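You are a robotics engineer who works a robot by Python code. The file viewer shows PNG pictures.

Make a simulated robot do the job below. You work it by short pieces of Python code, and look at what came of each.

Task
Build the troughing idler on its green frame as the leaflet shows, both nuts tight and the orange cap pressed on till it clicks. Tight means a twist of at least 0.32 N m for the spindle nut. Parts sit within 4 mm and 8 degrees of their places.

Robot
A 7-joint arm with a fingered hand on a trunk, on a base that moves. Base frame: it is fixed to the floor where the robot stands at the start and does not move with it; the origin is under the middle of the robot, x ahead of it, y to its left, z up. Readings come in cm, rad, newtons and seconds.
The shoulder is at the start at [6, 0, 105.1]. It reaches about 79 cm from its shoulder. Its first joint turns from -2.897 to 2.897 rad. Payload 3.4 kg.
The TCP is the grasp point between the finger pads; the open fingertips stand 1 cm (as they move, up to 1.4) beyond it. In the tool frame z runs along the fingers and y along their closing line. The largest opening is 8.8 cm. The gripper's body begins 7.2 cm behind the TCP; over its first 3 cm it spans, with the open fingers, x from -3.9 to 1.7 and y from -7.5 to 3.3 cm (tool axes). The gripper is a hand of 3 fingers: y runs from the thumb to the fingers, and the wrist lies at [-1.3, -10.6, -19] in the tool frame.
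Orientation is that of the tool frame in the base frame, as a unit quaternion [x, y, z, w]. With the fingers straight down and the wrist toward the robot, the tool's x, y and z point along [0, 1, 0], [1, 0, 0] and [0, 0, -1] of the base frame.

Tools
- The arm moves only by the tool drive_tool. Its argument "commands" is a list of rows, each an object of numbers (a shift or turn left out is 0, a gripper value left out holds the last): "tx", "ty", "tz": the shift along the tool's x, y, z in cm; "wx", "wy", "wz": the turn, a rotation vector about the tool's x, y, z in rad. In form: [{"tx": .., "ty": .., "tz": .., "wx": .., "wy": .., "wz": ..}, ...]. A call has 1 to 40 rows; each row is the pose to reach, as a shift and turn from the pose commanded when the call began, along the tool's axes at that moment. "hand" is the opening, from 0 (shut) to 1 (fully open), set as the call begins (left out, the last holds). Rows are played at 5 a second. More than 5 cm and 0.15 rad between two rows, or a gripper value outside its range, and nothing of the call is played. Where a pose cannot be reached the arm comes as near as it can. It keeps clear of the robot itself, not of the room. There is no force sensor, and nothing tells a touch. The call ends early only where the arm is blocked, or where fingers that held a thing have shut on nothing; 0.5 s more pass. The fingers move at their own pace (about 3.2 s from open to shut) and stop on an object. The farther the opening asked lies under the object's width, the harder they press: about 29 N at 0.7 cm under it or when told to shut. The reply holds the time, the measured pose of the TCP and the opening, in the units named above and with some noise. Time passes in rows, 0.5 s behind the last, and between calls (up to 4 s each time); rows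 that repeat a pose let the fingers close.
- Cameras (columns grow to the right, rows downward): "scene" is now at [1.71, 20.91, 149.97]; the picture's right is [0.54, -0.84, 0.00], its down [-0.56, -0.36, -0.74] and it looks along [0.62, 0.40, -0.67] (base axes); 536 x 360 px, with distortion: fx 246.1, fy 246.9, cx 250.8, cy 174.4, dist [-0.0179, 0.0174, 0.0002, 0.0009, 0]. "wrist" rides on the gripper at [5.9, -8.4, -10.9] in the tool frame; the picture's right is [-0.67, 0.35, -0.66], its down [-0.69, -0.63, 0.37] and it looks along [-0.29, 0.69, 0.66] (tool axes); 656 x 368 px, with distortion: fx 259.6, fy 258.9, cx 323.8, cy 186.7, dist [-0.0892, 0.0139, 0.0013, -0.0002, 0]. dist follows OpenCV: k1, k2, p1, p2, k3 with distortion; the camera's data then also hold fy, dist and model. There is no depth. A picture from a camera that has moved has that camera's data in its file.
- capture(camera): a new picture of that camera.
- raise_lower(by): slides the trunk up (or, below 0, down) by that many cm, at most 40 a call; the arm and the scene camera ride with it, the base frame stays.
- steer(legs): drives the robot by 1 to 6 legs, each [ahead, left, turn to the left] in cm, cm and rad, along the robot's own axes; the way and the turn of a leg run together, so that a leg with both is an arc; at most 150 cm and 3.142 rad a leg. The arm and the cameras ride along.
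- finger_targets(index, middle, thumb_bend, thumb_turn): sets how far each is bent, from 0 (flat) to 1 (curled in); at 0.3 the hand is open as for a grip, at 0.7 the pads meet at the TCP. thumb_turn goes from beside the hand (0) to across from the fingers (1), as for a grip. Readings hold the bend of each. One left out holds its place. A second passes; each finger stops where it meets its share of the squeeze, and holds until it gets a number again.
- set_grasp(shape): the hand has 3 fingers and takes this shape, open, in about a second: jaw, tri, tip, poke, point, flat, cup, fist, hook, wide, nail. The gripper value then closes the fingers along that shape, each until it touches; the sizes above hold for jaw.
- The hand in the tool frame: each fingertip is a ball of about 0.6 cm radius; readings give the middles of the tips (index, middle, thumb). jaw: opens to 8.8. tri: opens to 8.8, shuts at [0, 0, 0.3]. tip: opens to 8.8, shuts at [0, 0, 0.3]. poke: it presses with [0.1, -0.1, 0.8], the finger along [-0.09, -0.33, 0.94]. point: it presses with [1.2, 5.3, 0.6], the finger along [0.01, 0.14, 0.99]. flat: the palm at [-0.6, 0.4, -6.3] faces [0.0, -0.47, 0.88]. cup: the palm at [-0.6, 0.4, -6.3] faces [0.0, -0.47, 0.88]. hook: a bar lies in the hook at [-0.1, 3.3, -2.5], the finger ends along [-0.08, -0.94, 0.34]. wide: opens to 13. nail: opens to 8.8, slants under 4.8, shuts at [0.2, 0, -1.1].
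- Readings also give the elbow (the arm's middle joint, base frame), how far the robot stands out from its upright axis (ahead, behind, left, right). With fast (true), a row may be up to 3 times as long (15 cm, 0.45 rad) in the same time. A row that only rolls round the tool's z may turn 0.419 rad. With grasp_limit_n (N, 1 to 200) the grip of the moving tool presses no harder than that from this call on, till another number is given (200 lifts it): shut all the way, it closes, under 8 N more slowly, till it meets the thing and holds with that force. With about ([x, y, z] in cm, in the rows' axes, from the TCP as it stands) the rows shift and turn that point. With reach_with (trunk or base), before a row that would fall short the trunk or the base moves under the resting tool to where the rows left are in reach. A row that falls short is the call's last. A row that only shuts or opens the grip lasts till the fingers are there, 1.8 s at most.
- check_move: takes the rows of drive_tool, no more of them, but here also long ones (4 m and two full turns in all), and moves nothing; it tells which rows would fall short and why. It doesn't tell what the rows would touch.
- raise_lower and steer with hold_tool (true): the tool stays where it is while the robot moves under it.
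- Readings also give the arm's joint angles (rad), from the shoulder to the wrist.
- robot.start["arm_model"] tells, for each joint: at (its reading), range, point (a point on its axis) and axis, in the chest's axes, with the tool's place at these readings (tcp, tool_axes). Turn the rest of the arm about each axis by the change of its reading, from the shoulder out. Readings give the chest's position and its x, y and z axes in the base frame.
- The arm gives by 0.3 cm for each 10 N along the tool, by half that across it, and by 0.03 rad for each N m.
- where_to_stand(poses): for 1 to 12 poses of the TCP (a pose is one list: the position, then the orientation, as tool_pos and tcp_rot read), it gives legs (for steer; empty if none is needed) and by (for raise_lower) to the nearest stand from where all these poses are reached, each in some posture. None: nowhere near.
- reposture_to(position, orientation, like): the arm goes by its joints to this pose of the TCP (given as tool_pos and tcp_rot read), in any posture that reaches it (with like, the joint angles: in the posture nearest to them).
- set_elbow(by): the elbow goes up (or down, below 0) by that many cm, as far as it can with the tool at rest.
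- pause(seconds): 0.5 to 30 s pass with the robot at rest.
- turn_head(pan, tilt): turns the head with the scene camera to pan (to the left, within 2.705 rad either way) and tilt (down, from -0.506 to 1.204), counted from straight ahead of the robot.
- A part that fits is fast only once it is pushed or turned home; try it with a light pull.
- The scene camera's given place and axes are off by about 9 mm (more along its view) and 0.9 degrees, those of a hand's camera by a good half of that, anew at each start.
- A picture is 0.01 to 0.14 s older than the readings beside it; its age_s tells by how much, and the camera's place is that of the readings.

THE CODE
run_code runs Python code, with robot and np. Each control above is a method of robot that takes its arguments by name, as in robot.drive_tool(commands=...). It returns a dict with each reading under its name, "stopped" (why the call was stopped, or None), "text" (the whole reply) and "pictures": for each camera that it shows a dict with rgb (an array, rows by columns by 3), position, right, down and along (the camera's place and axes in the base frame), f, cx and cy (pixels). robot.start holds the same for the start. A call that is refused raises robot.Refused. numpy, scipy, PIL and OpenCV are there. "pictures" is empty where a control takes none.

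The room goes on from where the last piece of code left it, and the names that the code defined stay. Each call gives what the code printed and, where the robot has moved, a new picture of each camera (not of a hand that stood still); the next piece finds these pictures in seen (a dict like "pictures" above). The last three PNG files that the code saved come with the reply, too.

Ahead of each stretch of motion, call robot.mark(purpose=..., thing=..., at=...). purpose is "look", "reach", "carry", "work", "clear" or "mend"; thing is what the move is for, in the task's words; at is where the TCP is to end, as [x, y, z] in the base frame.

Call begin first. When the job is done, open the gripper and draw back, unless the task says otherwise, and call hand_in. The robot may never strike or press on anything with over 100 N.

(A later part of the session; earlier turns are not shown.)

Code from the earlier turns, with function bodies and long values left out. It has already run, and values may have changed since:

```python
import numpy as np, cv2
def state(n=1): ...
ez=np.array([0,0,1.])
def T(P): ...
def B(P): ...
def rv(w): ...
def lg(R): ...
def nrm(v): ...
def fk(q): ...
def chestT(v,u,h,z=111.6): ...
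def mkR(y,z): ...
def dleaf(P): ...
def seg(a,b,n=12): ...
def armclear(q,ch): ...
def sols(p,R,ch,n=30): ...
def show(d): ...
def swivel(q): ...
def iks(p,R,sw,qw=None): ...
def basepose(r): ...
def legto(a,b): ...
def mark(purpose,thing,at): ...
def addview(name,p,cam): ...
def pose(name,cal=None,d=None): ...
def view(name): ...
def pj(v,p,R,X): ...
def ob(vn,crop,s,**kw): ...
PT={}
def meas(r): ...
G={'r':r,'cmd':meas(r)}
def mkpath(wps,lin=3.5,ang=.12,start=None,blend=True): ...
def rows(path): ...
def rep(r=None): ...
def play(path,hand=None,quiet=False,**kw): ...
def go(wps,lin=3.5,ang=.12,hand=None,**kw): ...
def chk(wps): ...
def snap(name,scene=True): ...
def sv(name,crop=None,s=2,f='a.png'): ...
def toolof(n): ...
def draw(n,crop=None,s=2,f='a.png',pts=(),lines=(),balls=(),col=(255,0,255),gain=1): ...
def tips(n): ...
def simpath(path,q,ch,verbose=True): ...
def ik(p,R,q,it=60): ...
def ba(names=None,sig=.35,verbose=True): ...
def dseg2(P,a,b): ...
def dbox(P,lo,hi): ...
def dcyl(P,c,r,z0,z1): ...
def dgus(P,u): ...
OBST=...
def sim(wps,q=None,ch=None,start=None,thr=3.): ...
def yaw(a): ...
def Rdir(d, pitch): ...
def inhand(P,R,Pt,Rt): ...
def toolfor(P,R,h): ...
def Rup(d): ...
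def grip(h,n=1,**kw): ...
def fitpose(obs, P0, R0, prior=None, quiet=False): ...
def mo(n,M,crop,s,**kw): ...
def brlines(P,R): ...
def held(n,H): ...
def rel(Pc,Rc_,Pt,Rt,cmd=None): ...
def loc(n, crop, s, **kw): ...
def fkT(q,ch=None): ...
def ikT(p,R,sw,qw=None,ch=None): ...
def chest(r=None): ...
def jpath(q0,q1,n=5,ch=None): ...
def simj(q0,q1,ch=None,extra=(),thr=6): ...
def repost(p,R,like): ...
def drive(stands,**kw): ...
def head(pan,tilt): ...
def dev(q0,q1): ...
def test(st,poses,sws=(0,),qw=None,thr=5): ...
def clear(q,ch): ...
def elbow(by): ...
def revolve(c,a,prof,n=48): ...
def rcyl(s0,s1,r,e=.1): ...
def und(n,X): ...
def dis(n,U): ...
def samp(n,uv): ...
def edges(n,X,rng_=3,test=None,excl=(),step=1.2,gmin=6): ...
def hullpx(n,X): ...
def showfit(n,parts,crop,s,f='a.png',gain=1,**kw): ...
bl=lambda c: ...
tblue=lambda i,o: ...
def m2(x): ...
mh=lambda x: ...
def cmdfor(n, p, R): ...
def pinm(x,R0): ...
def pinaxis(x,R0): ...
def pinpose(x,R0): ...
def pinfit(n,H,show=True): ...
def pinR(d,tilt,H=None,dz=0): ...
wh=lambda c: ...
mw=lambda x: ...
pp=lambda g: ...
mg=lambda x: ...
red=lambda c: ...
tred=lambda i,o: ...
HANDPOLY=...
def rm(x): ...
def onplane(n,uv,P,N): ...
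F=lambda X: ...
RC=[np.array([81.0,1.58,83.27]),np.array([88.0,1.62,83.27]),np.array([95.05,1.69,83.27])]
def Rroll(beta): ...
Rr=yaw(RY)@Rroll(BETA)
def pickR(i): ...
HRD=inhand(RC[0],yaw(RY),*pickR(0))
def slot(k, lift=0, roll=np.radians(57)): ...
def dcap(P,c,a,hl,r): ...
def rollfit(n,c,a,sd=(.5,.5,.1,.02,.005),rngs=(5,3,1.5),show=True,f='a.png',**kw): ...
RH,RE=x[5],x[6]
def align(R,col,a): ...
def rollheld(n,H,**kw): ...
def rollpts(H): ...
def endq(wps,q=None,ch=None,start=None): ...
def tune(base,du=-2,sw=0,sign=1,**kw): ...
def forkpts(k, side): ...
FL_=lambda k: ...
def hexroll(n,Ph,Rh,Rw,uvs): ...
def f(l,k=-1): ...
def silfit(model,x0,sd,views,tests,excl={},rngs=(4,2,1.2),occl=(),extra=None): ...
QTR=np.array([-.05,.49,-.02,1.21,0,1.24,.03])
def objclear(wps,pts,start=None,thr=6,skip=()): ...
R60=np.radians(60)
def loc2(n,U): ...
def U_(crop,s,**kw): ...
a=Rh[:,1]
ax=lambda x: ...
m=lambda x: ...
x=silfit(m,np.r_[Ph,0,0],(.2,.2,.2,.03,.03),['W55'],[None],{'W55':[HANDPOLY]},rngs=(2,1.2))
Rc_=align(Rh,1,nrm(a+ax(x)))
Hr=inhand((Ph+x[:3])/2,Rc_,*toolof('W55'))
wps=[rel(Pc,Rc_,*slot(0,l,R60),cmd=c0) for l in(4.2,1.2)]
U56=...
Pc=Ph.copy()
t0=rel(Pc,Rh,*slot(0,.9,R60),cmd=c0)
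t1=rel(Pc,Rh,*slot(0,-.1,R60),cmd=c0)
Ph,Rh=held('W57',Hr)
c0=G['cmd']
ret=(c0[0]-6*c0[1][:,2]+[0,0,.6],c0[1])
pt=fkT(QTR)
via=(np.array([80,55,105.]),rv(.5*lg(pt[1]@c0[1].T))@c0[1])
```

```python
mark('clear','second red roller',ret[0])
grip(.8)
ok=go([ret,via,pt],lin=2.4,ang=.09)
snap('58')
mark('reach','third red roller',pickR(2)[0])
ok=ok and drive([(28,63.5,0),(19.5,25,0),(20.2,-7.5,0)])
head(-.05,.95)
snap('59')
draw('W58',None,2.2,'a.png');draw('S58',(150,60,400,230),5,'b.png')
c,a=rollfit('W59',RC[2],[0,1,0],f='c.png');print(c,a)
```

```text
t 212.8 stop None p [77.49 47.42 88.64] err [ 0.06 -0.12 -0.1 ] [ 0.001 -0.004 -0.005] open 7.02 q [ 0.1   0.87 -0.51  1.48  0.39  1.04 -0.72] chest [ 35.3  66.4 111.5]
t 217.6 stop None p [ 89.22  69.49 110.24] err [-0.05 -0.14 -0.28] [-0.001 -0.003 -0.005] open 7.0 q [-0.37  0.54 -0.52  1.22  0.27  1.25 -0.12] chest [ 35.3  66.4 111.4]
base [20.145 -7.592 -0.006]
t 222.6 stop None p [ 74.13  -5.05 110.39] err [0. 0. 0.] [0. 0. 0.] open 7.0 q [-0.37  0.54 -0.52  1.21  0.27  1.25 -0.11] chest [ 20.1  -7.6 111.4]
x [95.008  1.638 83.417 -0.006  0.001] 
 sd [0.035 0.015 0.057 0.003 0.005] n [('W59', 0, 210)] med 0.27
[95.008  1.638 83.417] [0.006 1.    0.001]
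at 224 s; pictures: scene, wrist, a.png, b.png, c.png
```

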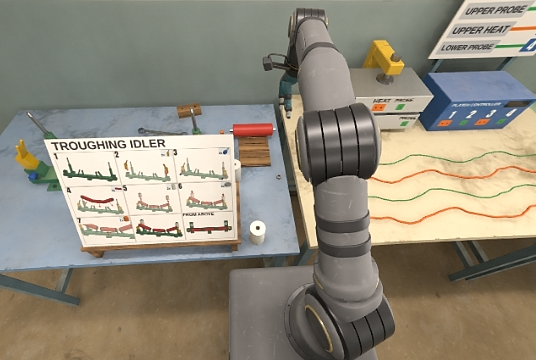

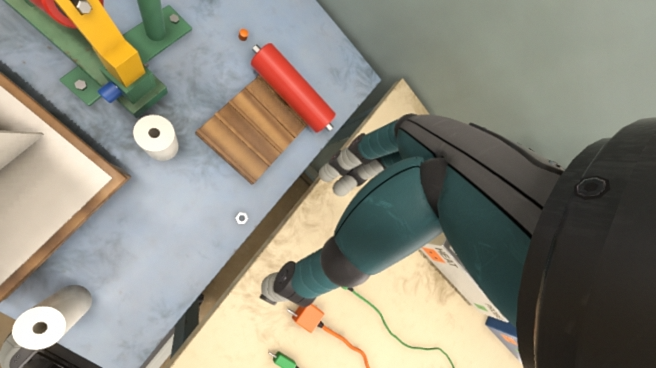

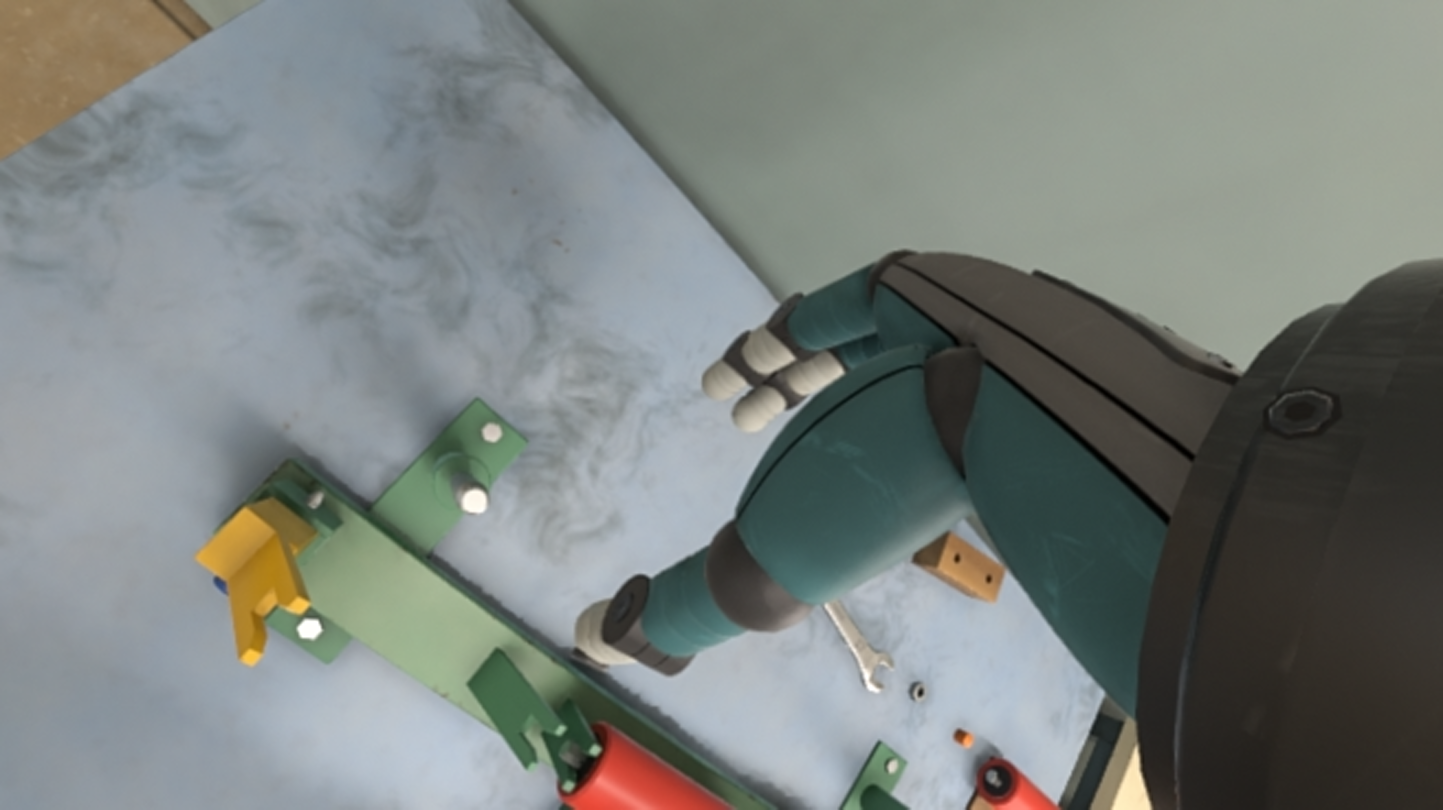

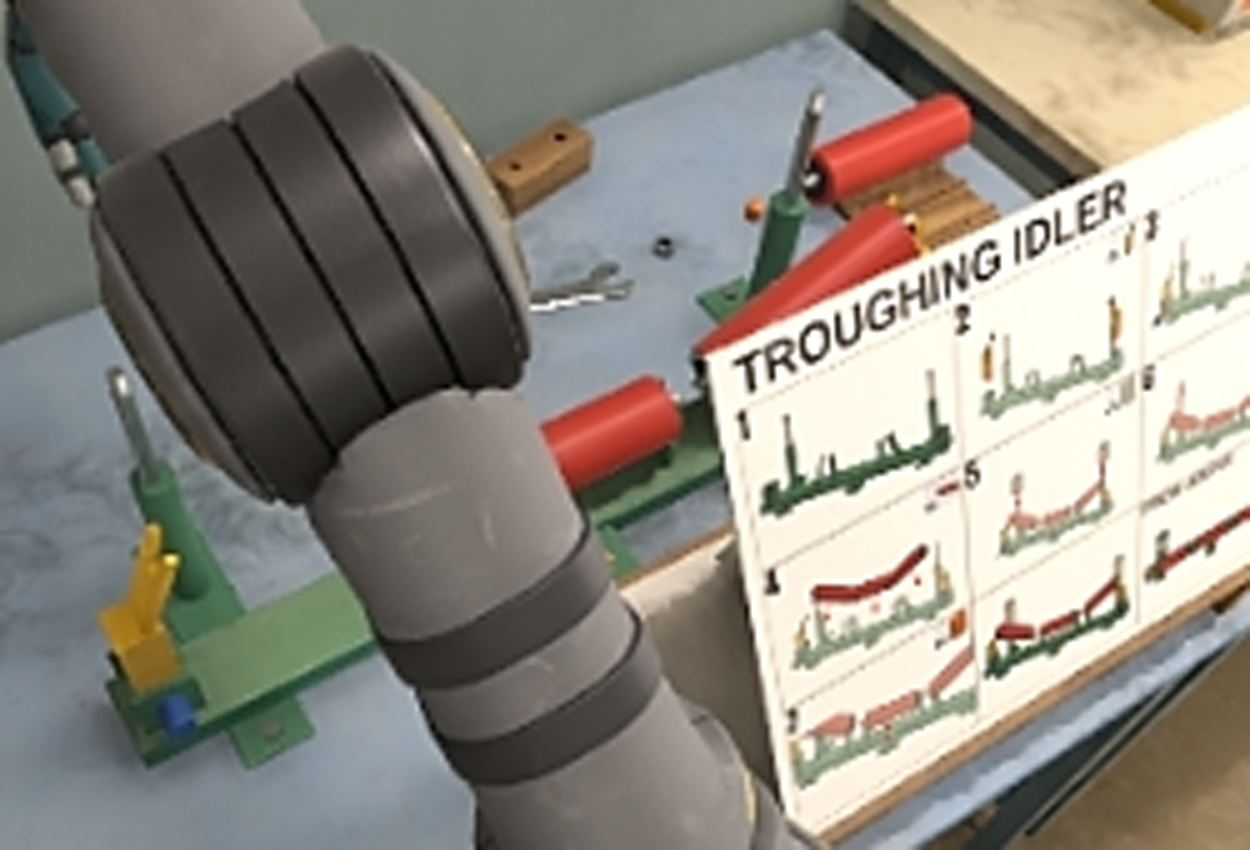

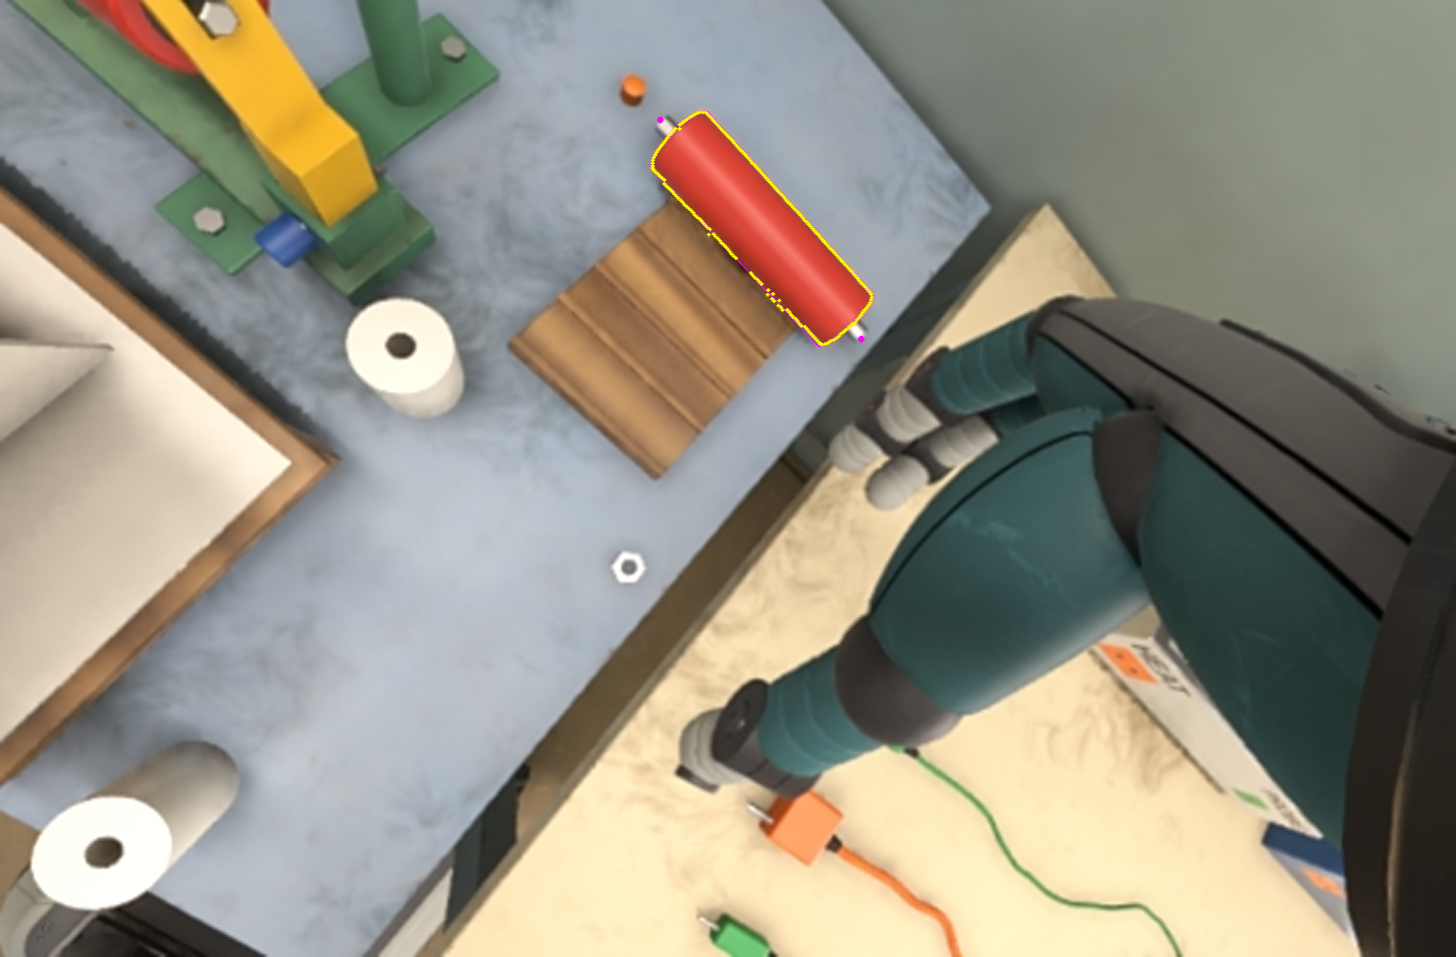

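```python
OBST.pop('red2',None)
RC[2]=np.array([95.05,1.66,83.3])
hv=(pickR(2)[0]+[-.6,0,5],Rr)
st=tuple(basepose(G['r']))
test(st,[('hv',*hv),('pk',*pickR(2))],(0,),[.7,-.2,-.7])
q0=np.array(G['r']['joint angles'])
for nm_,w in(('direct',[hv,pickR(2)]),('jp',jpath(q0,ikT(*hv,-.1,[.5,.1,-.5]),5)+[pickR(2)])):
    print(nm_);sim(w)
```

```text
stand (20.157324137985274, -7.617478821512806, -0.005778452468055639)
   hv D 54.2 sw 0.0 [-0.15  1.21 -0.    0.92 -0.76  0.15  0.83]  {}
   pk D 55.7 sw 0.0 [-0.15  1.39  0.    0.74 -0.78  0.14  0.86]  {'table': (2.1, 'ttip')}
direct
0 [94.5  1.8 88.6] [-0.32  1.23 -0.34  0.92  0.49  0.13 -0.13] sw -0.32 dq 0.06  {}
1 [95.1  1.8 83.6] [-0.3   1.41 -0.37  0.75  0.51  0.13 -0.09] sw -0.37 dq 0.05  {'table': (2.1, 'ttip')}
jp
0 [ 79.8  -5.9 105.7] [-0.4   0.69 -0.55  1.16  0.23  1.03 -0.02] sw -0.36 dq 0.05  {}
1 [ 84.8  -5.6 101.3] [-0.42  0.84 -0.56  1.1   0.22  0.81  0.05] sw -0.42 dq 0.05  {}
2 [89.2 -4.2 97. ] [-0.42  0.99 -0.55  1.04  0.24  0.58  0.1 ] sw -0.46 dq 0.05  {}
3 [92.5 -1.6 92.7] [-0.38  1.12 -0.49  0.98  0.29  0.35  0.1 ] sw -0.44 dq 0.06  {}
4 [94.5  1.8 88.6] [-0.29  1.22 -0.29  0.93  0.32  0.12 -0.  ] sw -0.28 dq 0.06  {}
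5 [95.1  1.8 83.6] [-0.28  1.41 -0.32  0.75  0.34  0.12  0.03] sw -0.32 dq 0.05  {'table': (2.1, 'ttip')}
at 224 s; pictures: none, as the robot has not moved
```

```python
chk([hv,pickR(2)])
go([hv],lin=2.6,ang=.09,hand=.73);snap('60')
c,a=rollfit('W60',RC[2],[0,1,0],f='c.png');print(c,a)
```

```text
every row is in reach
fingertips at the last pose, as now bent (base frame): [[92.9, 34.5, 84.3], [93.4, 33.2, 84.3], [85.5, 31.3, 82.2]]
t 227.1 stop None p [94.56  1.44 88.38] err [ 0.08 -0.32 -0.19] [-0.002  0.001 -0.   ] open 6.62 q [-0.3   1.24 -0.33  0.9   0.46  0.14 -0.11] chest [ 20.2  -7.6 111.4]
x [95.062  1.665 83.294 -0.006 -0.004] 
 sd [0.009 0.004 0.015 0.002 0.003] n [('W60', 0, 339)] med 0.60
[95.062  1.665 83.294] [ 0.006  1.    -0.004]
at 227 s; pictures: scene, wrist, c.png
```

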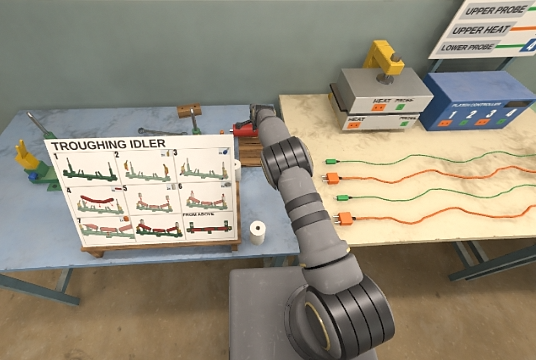

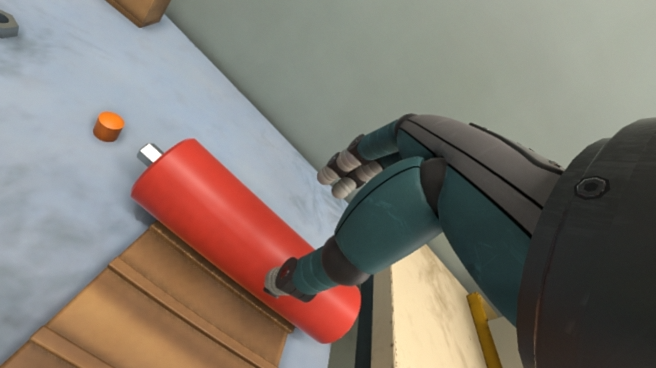

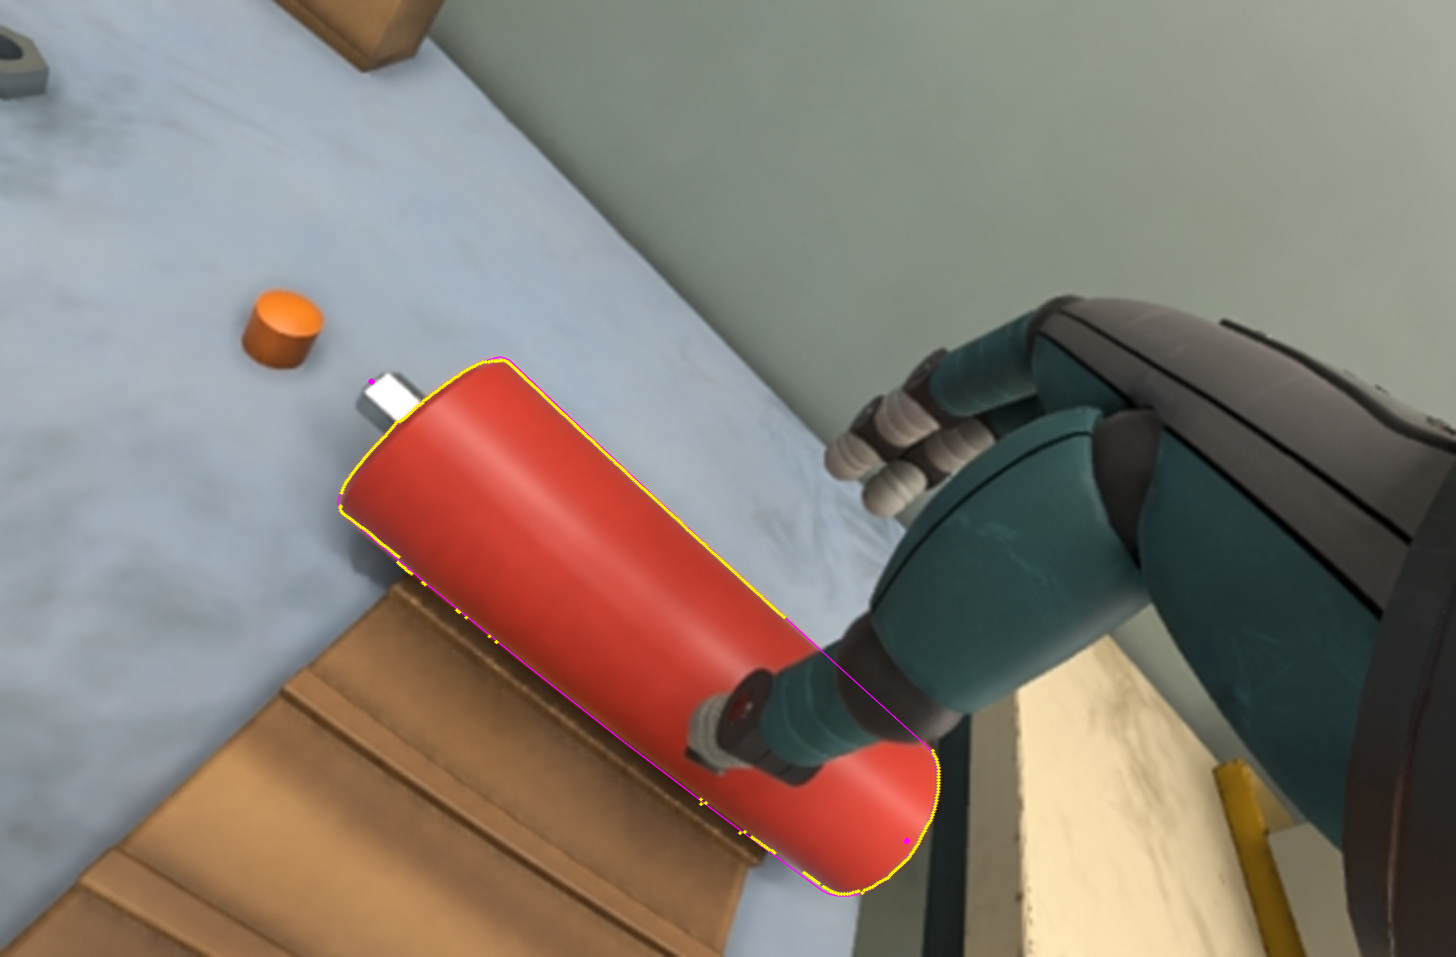

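```python
RC[2]=c.copy();tg=cmdfor('W60',*pickR(2));print(tg[0],G['cmd'][0])
ok=go([(tg[0]+[-.1,0,3.4],tg[1]),tg],lin=1.3)
ok=ok and play([tg]*4,hand=0,grasp_limit_n=18)
snap('61');Hr=rollheld('W61',HRD)
up=(G['cmd'][0]+[-.8,0,5],G['cmd'][1])
tr=(np.array([74.8,-4,110.5]),Rroll(-.45))
wps=[(G['cmd'][0]+[0,0,2],G['cmd'][1]),up,tr]
qe=sim(wps);print(objclear(wps,rollpts(Hr)))
for st in[(28,62,0),(28,66,0)]:
    ch=chestT(*st);w=[toolfor(*slot(1,l,R60),Hr) for l in(9,4.7,0)]
    sim(w,q=qe,ch=ch,start=fkT(qe,ch),thr=5);print(objclear(w,rollpts(Hr),start=fkT(qe,ch)))
```

```text
[94.967  2.097 83.777] [94.48   1.761 88.567]
t 228.6 stop None p [95.06  2.06 83.72] err [ 0.09 -0.04 -0.06] [ 0. -0.  0.] open 6.62 q [-0.3   1.41 -0.36  0.74  0.48  0.13 -0.06] chest [ 20.2  -7.6 111.4]
t 230.7 stop None p [95.07  2.11 83.73] err [ 0.1   0.01 -0.05] [0.002 0.001 0.002] open 4.14 q [-0.3   1.41 -0.36  0.74  0.47  0.13 -0.06] chest [ 20.2  -7.6 111.4]
x [95.115  1.707 83.29  -0.035 -0.019] 
 sd [0.016 0.005 0.012 0.003 0.002] n [('W61', 0, 319)] med 0.31
in hand [-0.367 -0.112  0.509] [0.999 0.029 0.027]
0 [95.   2.1 85.8] [-0.31  1.33 -0.35  0.82  0.47  0.13 -0.07] sw -0.35 dq 0.05  {}
1 [94.2  2.1 88.8] [-0.32  1.2  -0.33  0.96  0.46  0.12 -0.1 ] sw -0.31 dq 0.05  {}
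2 [ 74.8  -4.  110.5] [-0.36  0.57 -0.48  1.16  0.27  1.28 -0.09] sw -0.28 dq 0.07  {}
{'table': 1.2}
0 [ 77.5  63.4 101.4] [-0.01  0.77 -0.31  1.22  0.63  1.49 -0.44] sw -0.22 dq 0.04  {}
1 [77.5 65.2 97.5] [-0.04  0.82 -0.29  1.27  0.65  1.39 -0.46] sw -0.21 dq 0.03  {}
2 [77.4 67.2 93.2] [-0.06  0.88 -0.27  1.3   0.68  1.29 -0.47] sw -0.20 dq 0.03  {'spL': (2.8, 'pip'), 'forks': (4.7, 'ftip')}
{'spL': 4.3, 'brL': 0.2, 'forks': 0.0, 'mid': 1.9, 'beam': 4.3}
0 [ 77.5  63.4 101.4] [ 0.07  0.81 -0.32  1.15  0.62  1.55 -0.5 ] sw -0.24 dq 0.05  {'spL': (4.7, 'pip')}
1 [77.5 65.2 97.5] [ 0.04  0.85 -0.31  1.22  0.64  1.44 -0.52] sw -0.23 dq 0.04  {}
2 [77.4 67.2 93.2] [ 0.01  0.91 -0.28  1.26  0.67  1.34 -0.53] sw -0.22 dq 0.03  {'spL': (2.8, 'pip'), 'forks': (4.7, 'ftip')}
{'spL': 3.9, 'brL': 0.2, 'forks': 0.0, 'mid': 1.9, 'beam': 4.3}
at 231 s; pictures: scene, wrist, a.png
```

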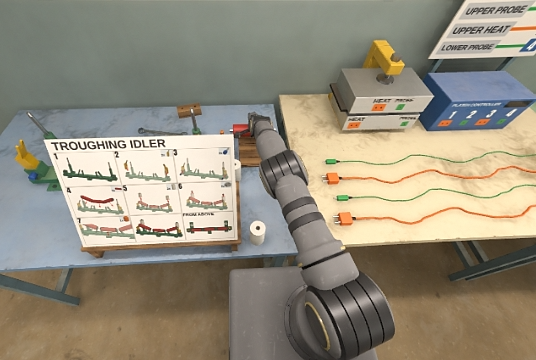

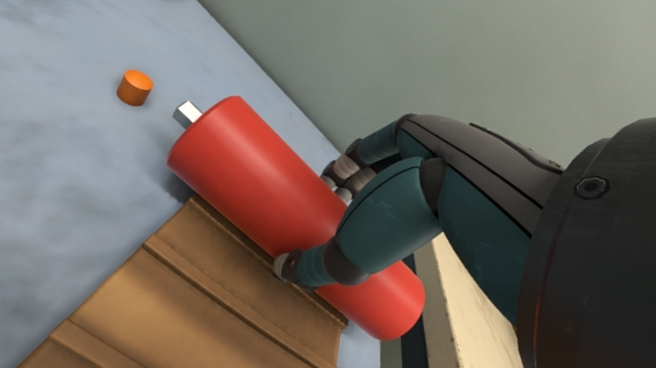

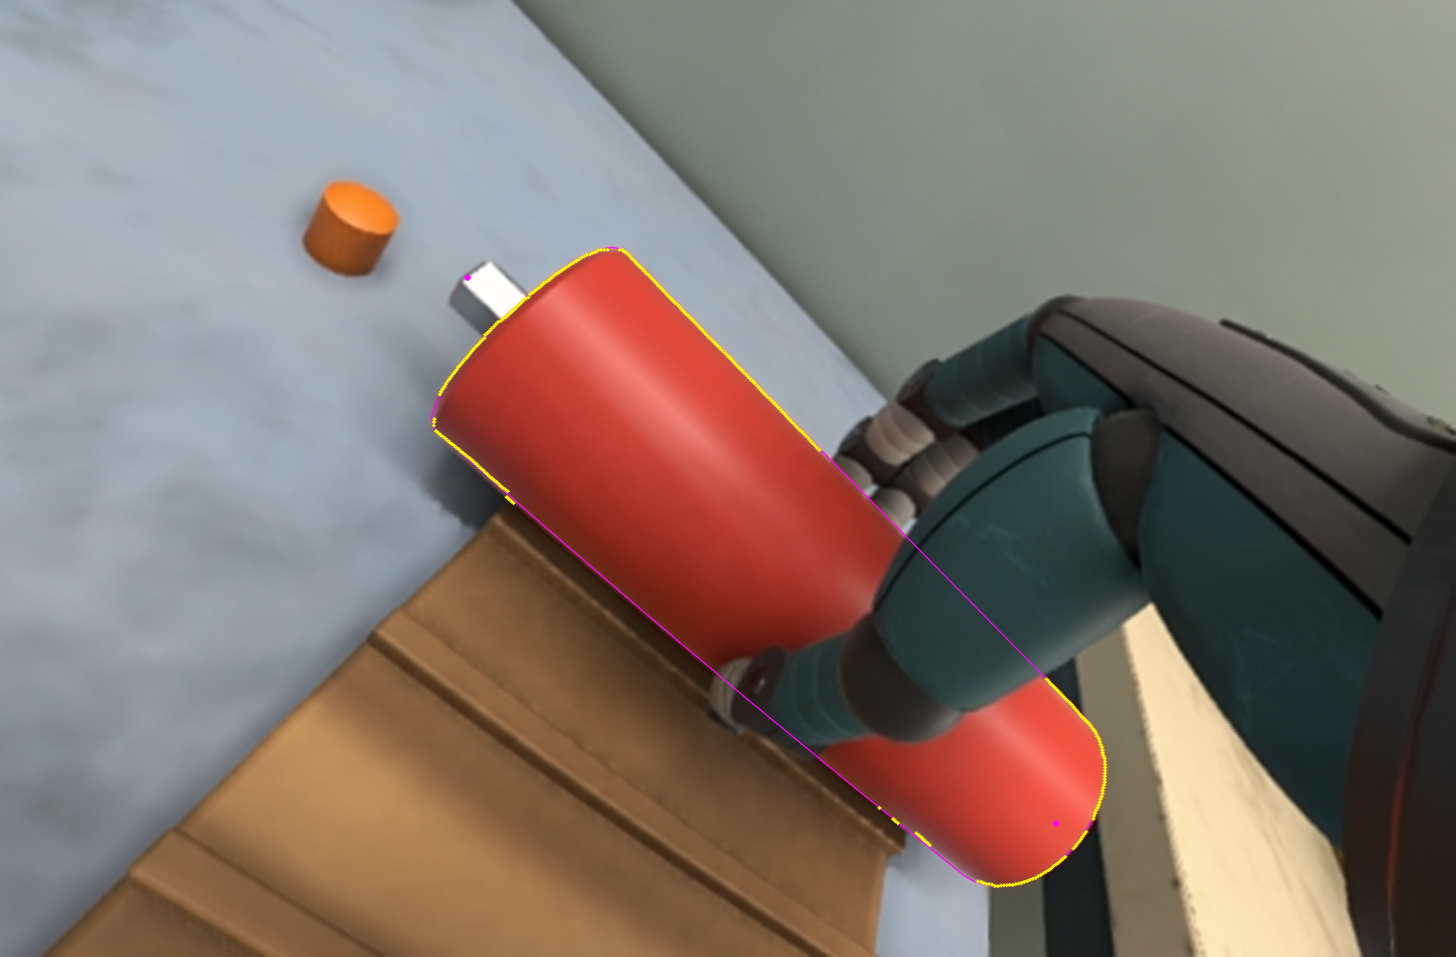

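```python
mark('carry','third red roller',toolfor(*slot(1,0,R60),Hr)[0])
ok=go(wps,lin=2.2,ang=.08)
snap('62',False);Hr=rollheld('W62',Hr,show=False)
if ok and G['r']['opening']>3.7 and abs(Hr[1][2,1])<.12:
    ok=drive([(20,25,0),(28,62,0)]);head(-.3,1.0)
    snap('63');Hr=rollheld('W63',Hr)
    w=[toolfor(*slot(1,l,R60),Hr) for l in(9,4.7)]
    sim(w,thr=5);print(objclear(w,rollpts(Hr)))
```

```text
t 234.7 stop None p [ 74.74  -4.2  110.22] err [-0.06 -0.2  -0.28] [-0.003 -0.003 -0.005] open 4.05 q [-0.37  0.57 -0.5   1.16  0.28  1.27 -0.1 ] chest [ 20.   -7.6 111.6]
x [ 74.406  -4.606 109.818  -0.011   0.038] 
 sd [0.006 0.004 0.014 0.001 0.003] n [('W62', 0, 320)] med 0.37
in hand [-0.355 -0.039  0.579] [ 1.     0.022 -0.012]
base [28.21  62.777  0.005]
t 239.2 stop None p [ 82.6   66.85 110.3 ] err [0. 0. 0.] [0. 0. 0.] open 4.13 q [-0.37  0.57 -0.5   1.16  0.28  1.27 -0.1 ] chest [ 28.2  62.8 111.5]
x [ 82.346  66.368 109.859  -0.003  -0.008] 
 sd [0.003 0.003 0.007 0.001 0.001] n [('W63', 0, 418)] med 0.13
in hand [-0.357 -0.163  0.555] [ 1.     0.029 -0.006]
0 [ 77.5  63.4 101.4] [-0.01  0.77 -0.33  1.22  0.62  1.49 -0.47] sw -0.23 dq 0.04  {}
1 [77.5 65.2 97.5] [-0.04  0.81 -0.32  1.28  0.64  1.39 -0.48] sw -0.23 dq 0.03  {}
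{'spL': 4.3, 'brL': 0.7, 'forks': 0.7, 'mid': 2.3}
at 240 s; pictures: scene, wrist, a.png
```

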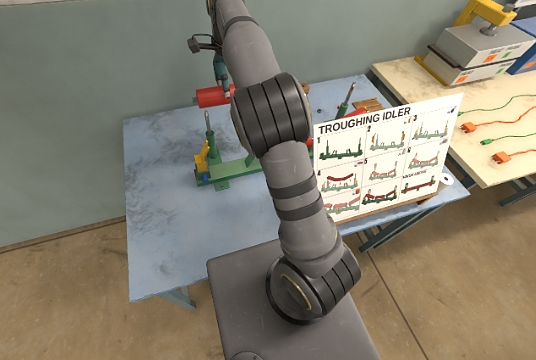

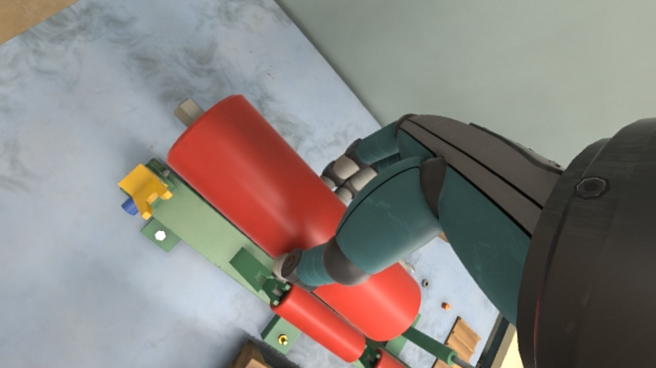

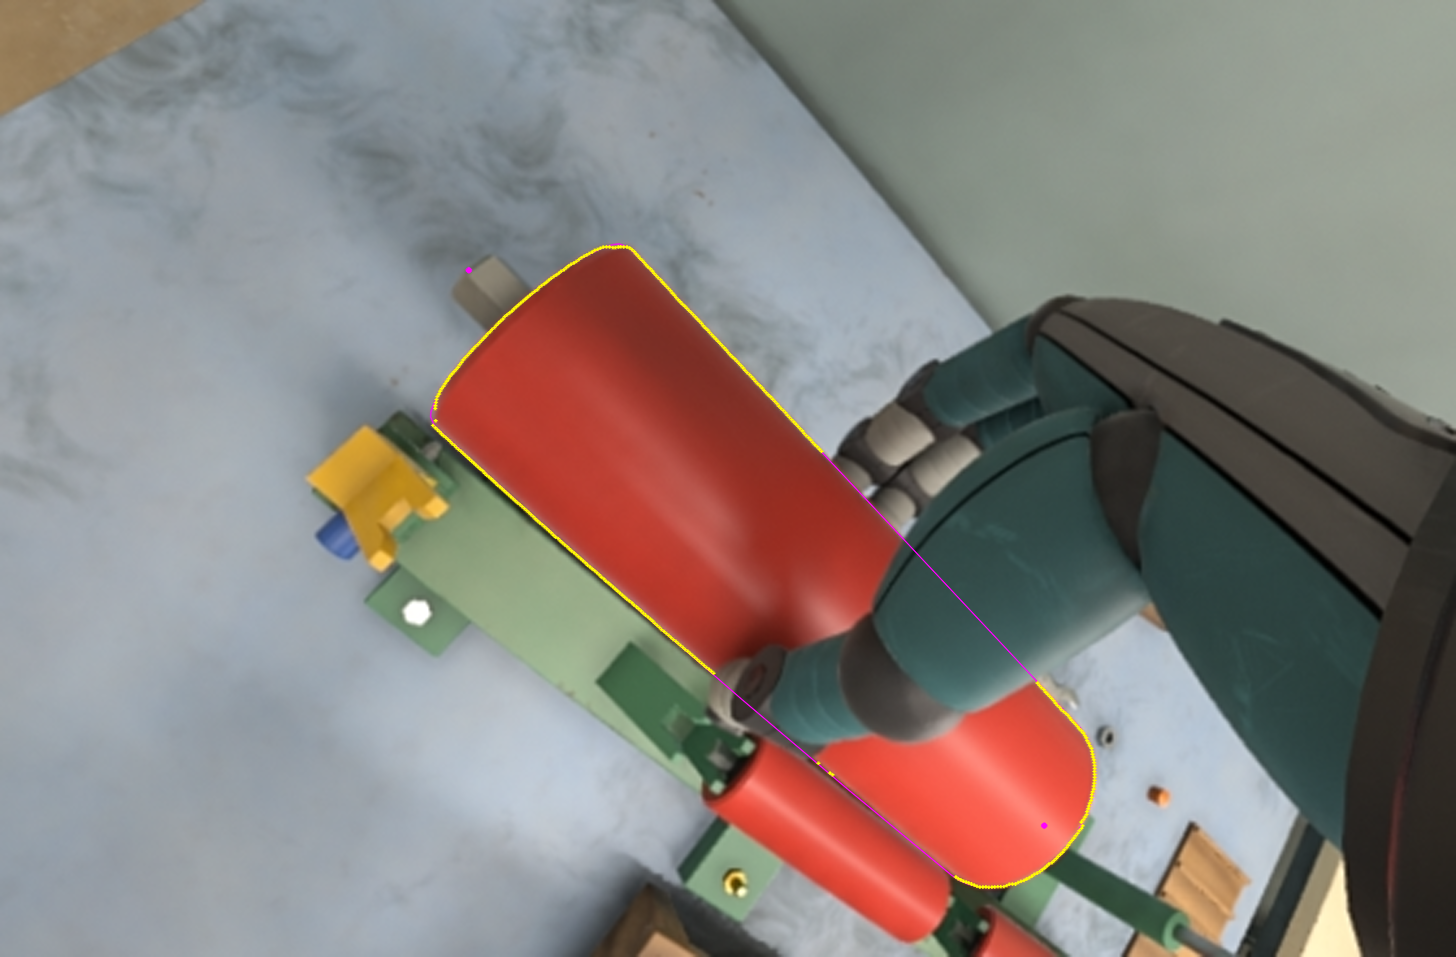

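```python
go(w,lin=1.8,ang=.08);snap('64')
Ph,Rh=held('W64',Hr);print(Ph,Rh[:,1],slot(1,4.7,R60)[0],slot(1,4.7,R60)[1][:,1])
showfit('W64',[revolve(Ph,Rh[:,1],rcyl(-RH,RH,2.5,RE))],(40,0,480,368),3.2,'a.png',pts=list(PT.values()))
draw('W63',(100,140,300,320),6,'b.png',lines=FL_(1),pts=list(PT.values()))
draw('W58',(80,200,300,368),6,'c.png',lines=FL_(1),pts=list(PT.values()))
```

```text
t 243.8 stop None p [77.48 65.27 97.45] err [-0.03  0.06 -0.05] [-0.002 -0.003 -0.001] open 4.13 q [-0.03  0.81 -0.29  1.27  0.62  1.39 -0.48] chest [ 28.2  62.7 111.5]
[76.957 64.852 97.115] [-0.008  0.907  0.421] [77.016 64.994 97.09 ] [-0.006  0.906  0.423]
at 244 s; pictures: scene, wrist, a.png, b.png, c.png
```

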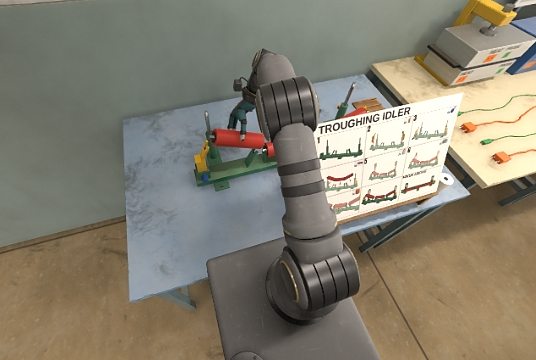

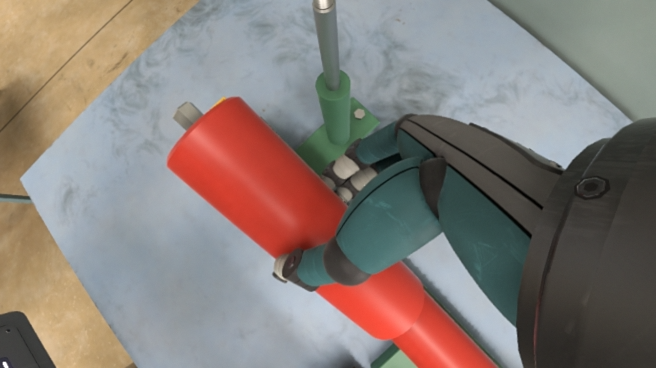

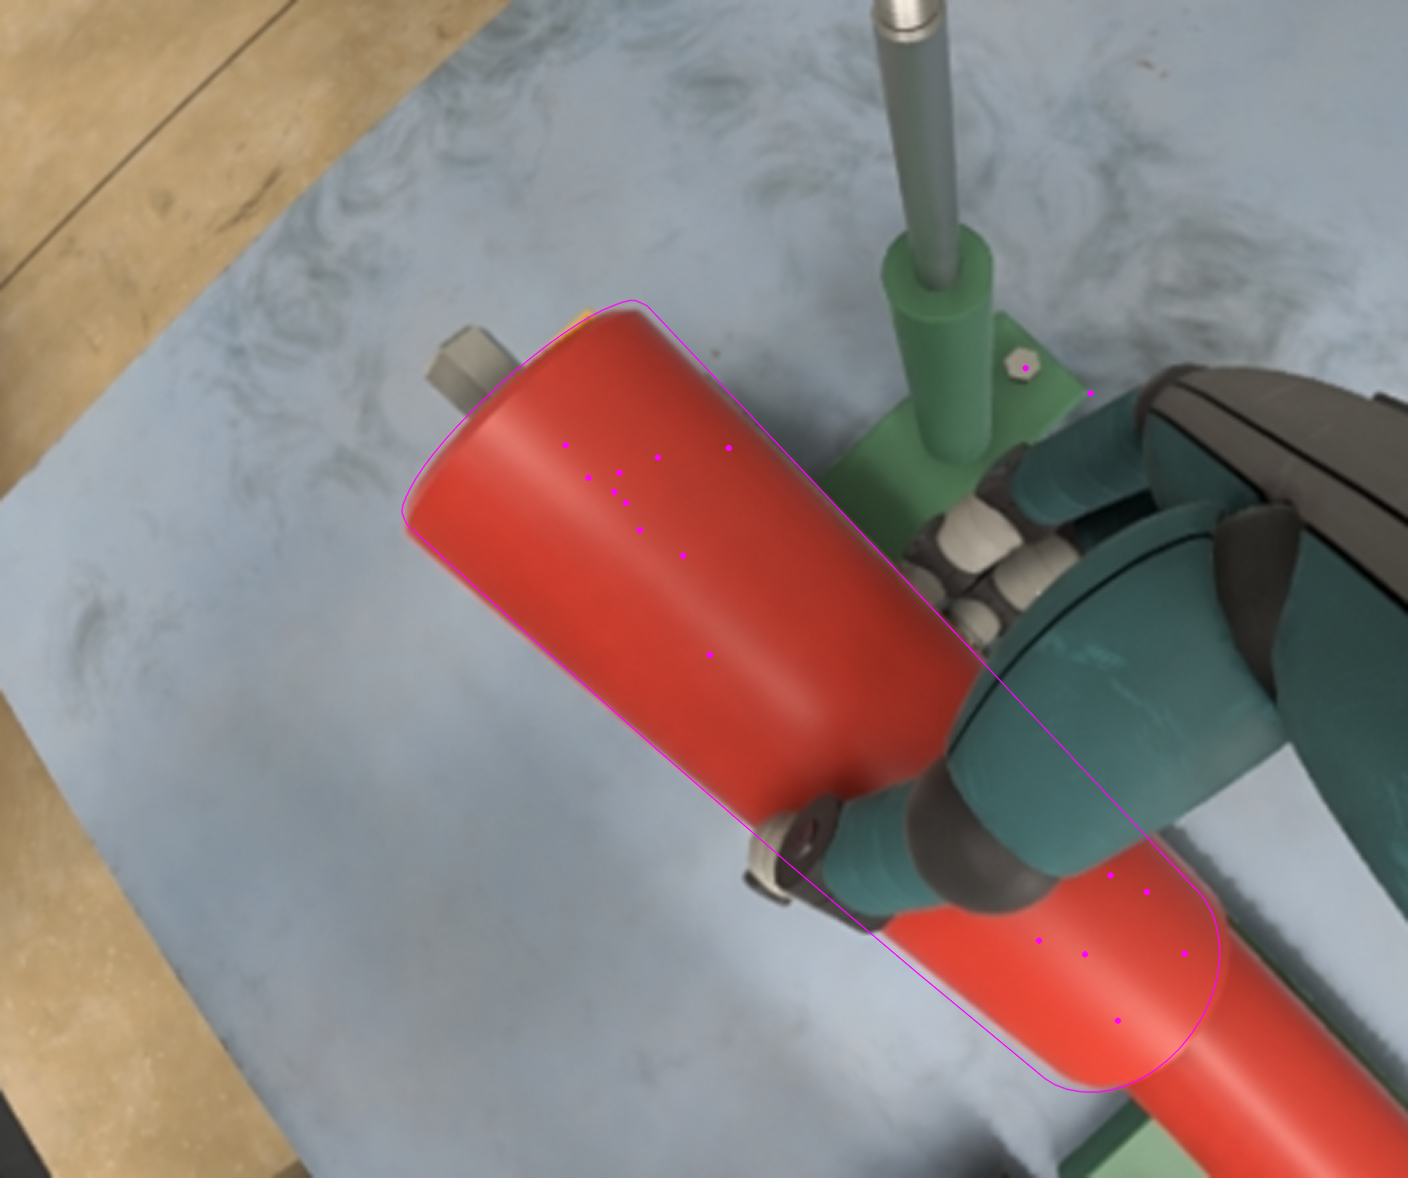

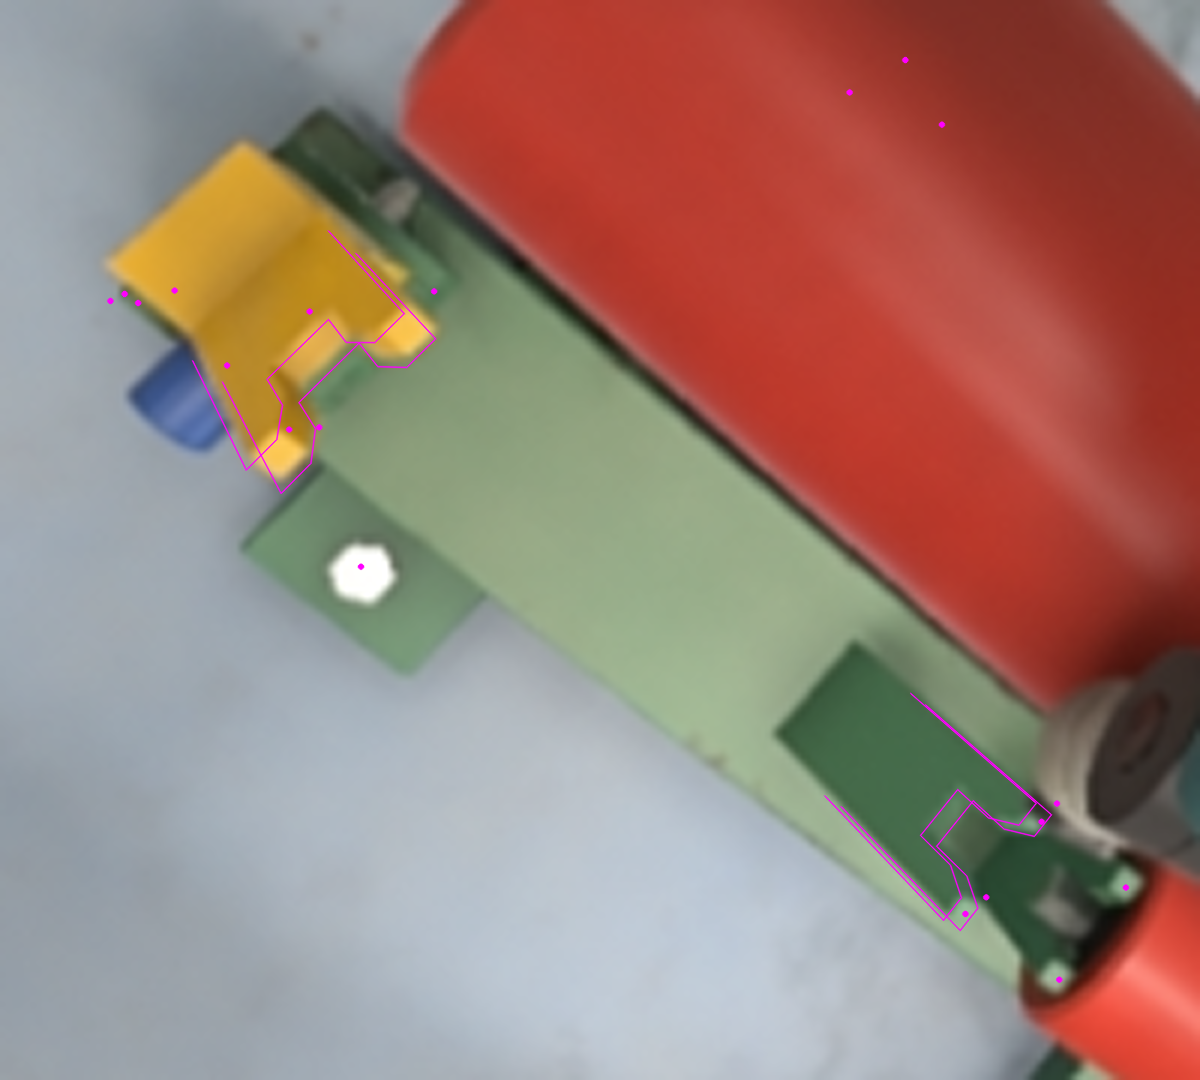

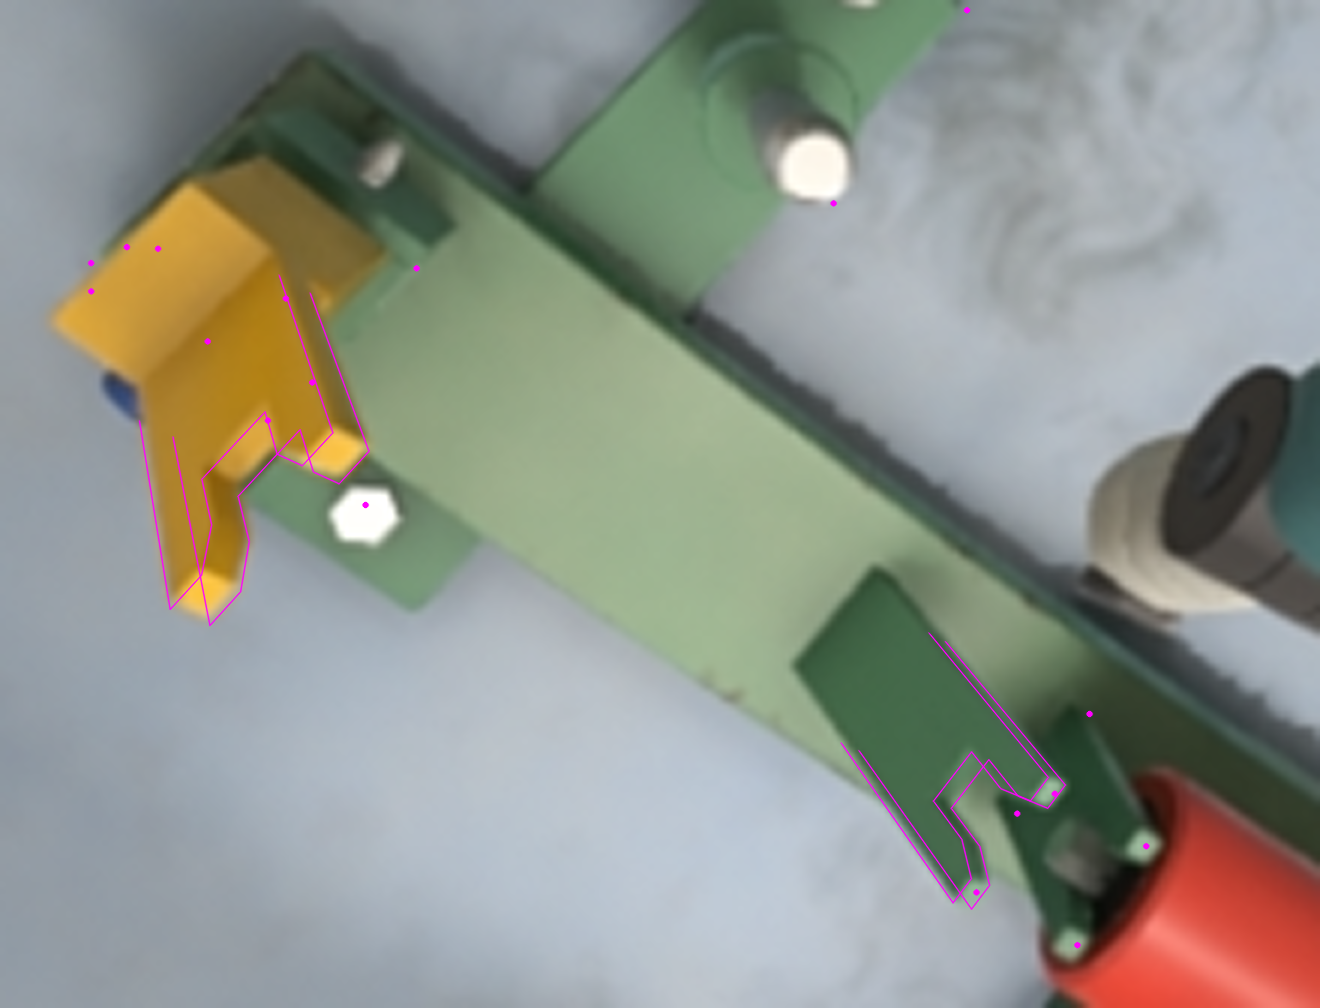

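```python
def rollfit2(n,H,rngs=(3,2,1.2)):
    Ph,Rh=held(n,H);a=Rh[:,1];e1=nrm(np.cross(ez,a));e2=np.cross(a,e1)
    ax=lambda x:nrm(a+x[3]*e1+x[4]*e2);m=lambda x:[revolve(x[:3],ax(x),rcyl(-RH,RH,2.5,RE))]
    x=silfit(m,np.r_[Ph,0,0],(.2,.2,.2,.03,.03),[n],[None],{n:[HANDPOLY]},rngs=rngs)
    showfit(n,m(x),(140,70,450,360),4,'a.png');return inhand(x[:3],align(Rh,1,ax(x)),*toolof(n))
loc2('W64',U_((40,0,480,368),3.2,boltLB=(1022,364),ftLB=(1089,390)))
Hr=rollfit2('W64',Hr);print(Hr[0],Hr[1][:,1])
Ph,Rh=held('W64',Hr);Ps,Rs=slot(1,4.7,0);print(Rs.T@(Ph-Ps),Rs.T@Rh[:,1])
def ringsof(P,a,r,ss):
    e1=nrm(np.cross(a,[1,.01,.02]));e2=np.cross(a,e1);t=np.linspace(0,6.284,40)[:,None]
    return [P+s*a+r*(e1*np.cos(t)+e2*np.sin(t)) for s in ss]
draw('S64',(185,105,285,185),12,'b.png',lines=FL_(1)+ringsof(Ph,Rh[:,1],2.5,(-RH,RH)))
draw('S64',(185,105,285,185),12,'c.png')
```

```text
loc [ 0.061  0.087  0.03  -0.001  0.     0.   ] [ 0.4  0.2 -0.3 -0.1]
x [76.925 64.741 96.978  0.011 -0.018] 
 sd [0.007 0.01  0.014 0.001 0.003] n [('W64', 0, 319)] med 0.49
[-0.395 -0.117  0.624] [0.999 0.034 0.015]
[-0.092 -0.276  0.005] [-0.012  1.    -0.02 ]
at 244 s; pictures: a.png, b.png, c.png
```

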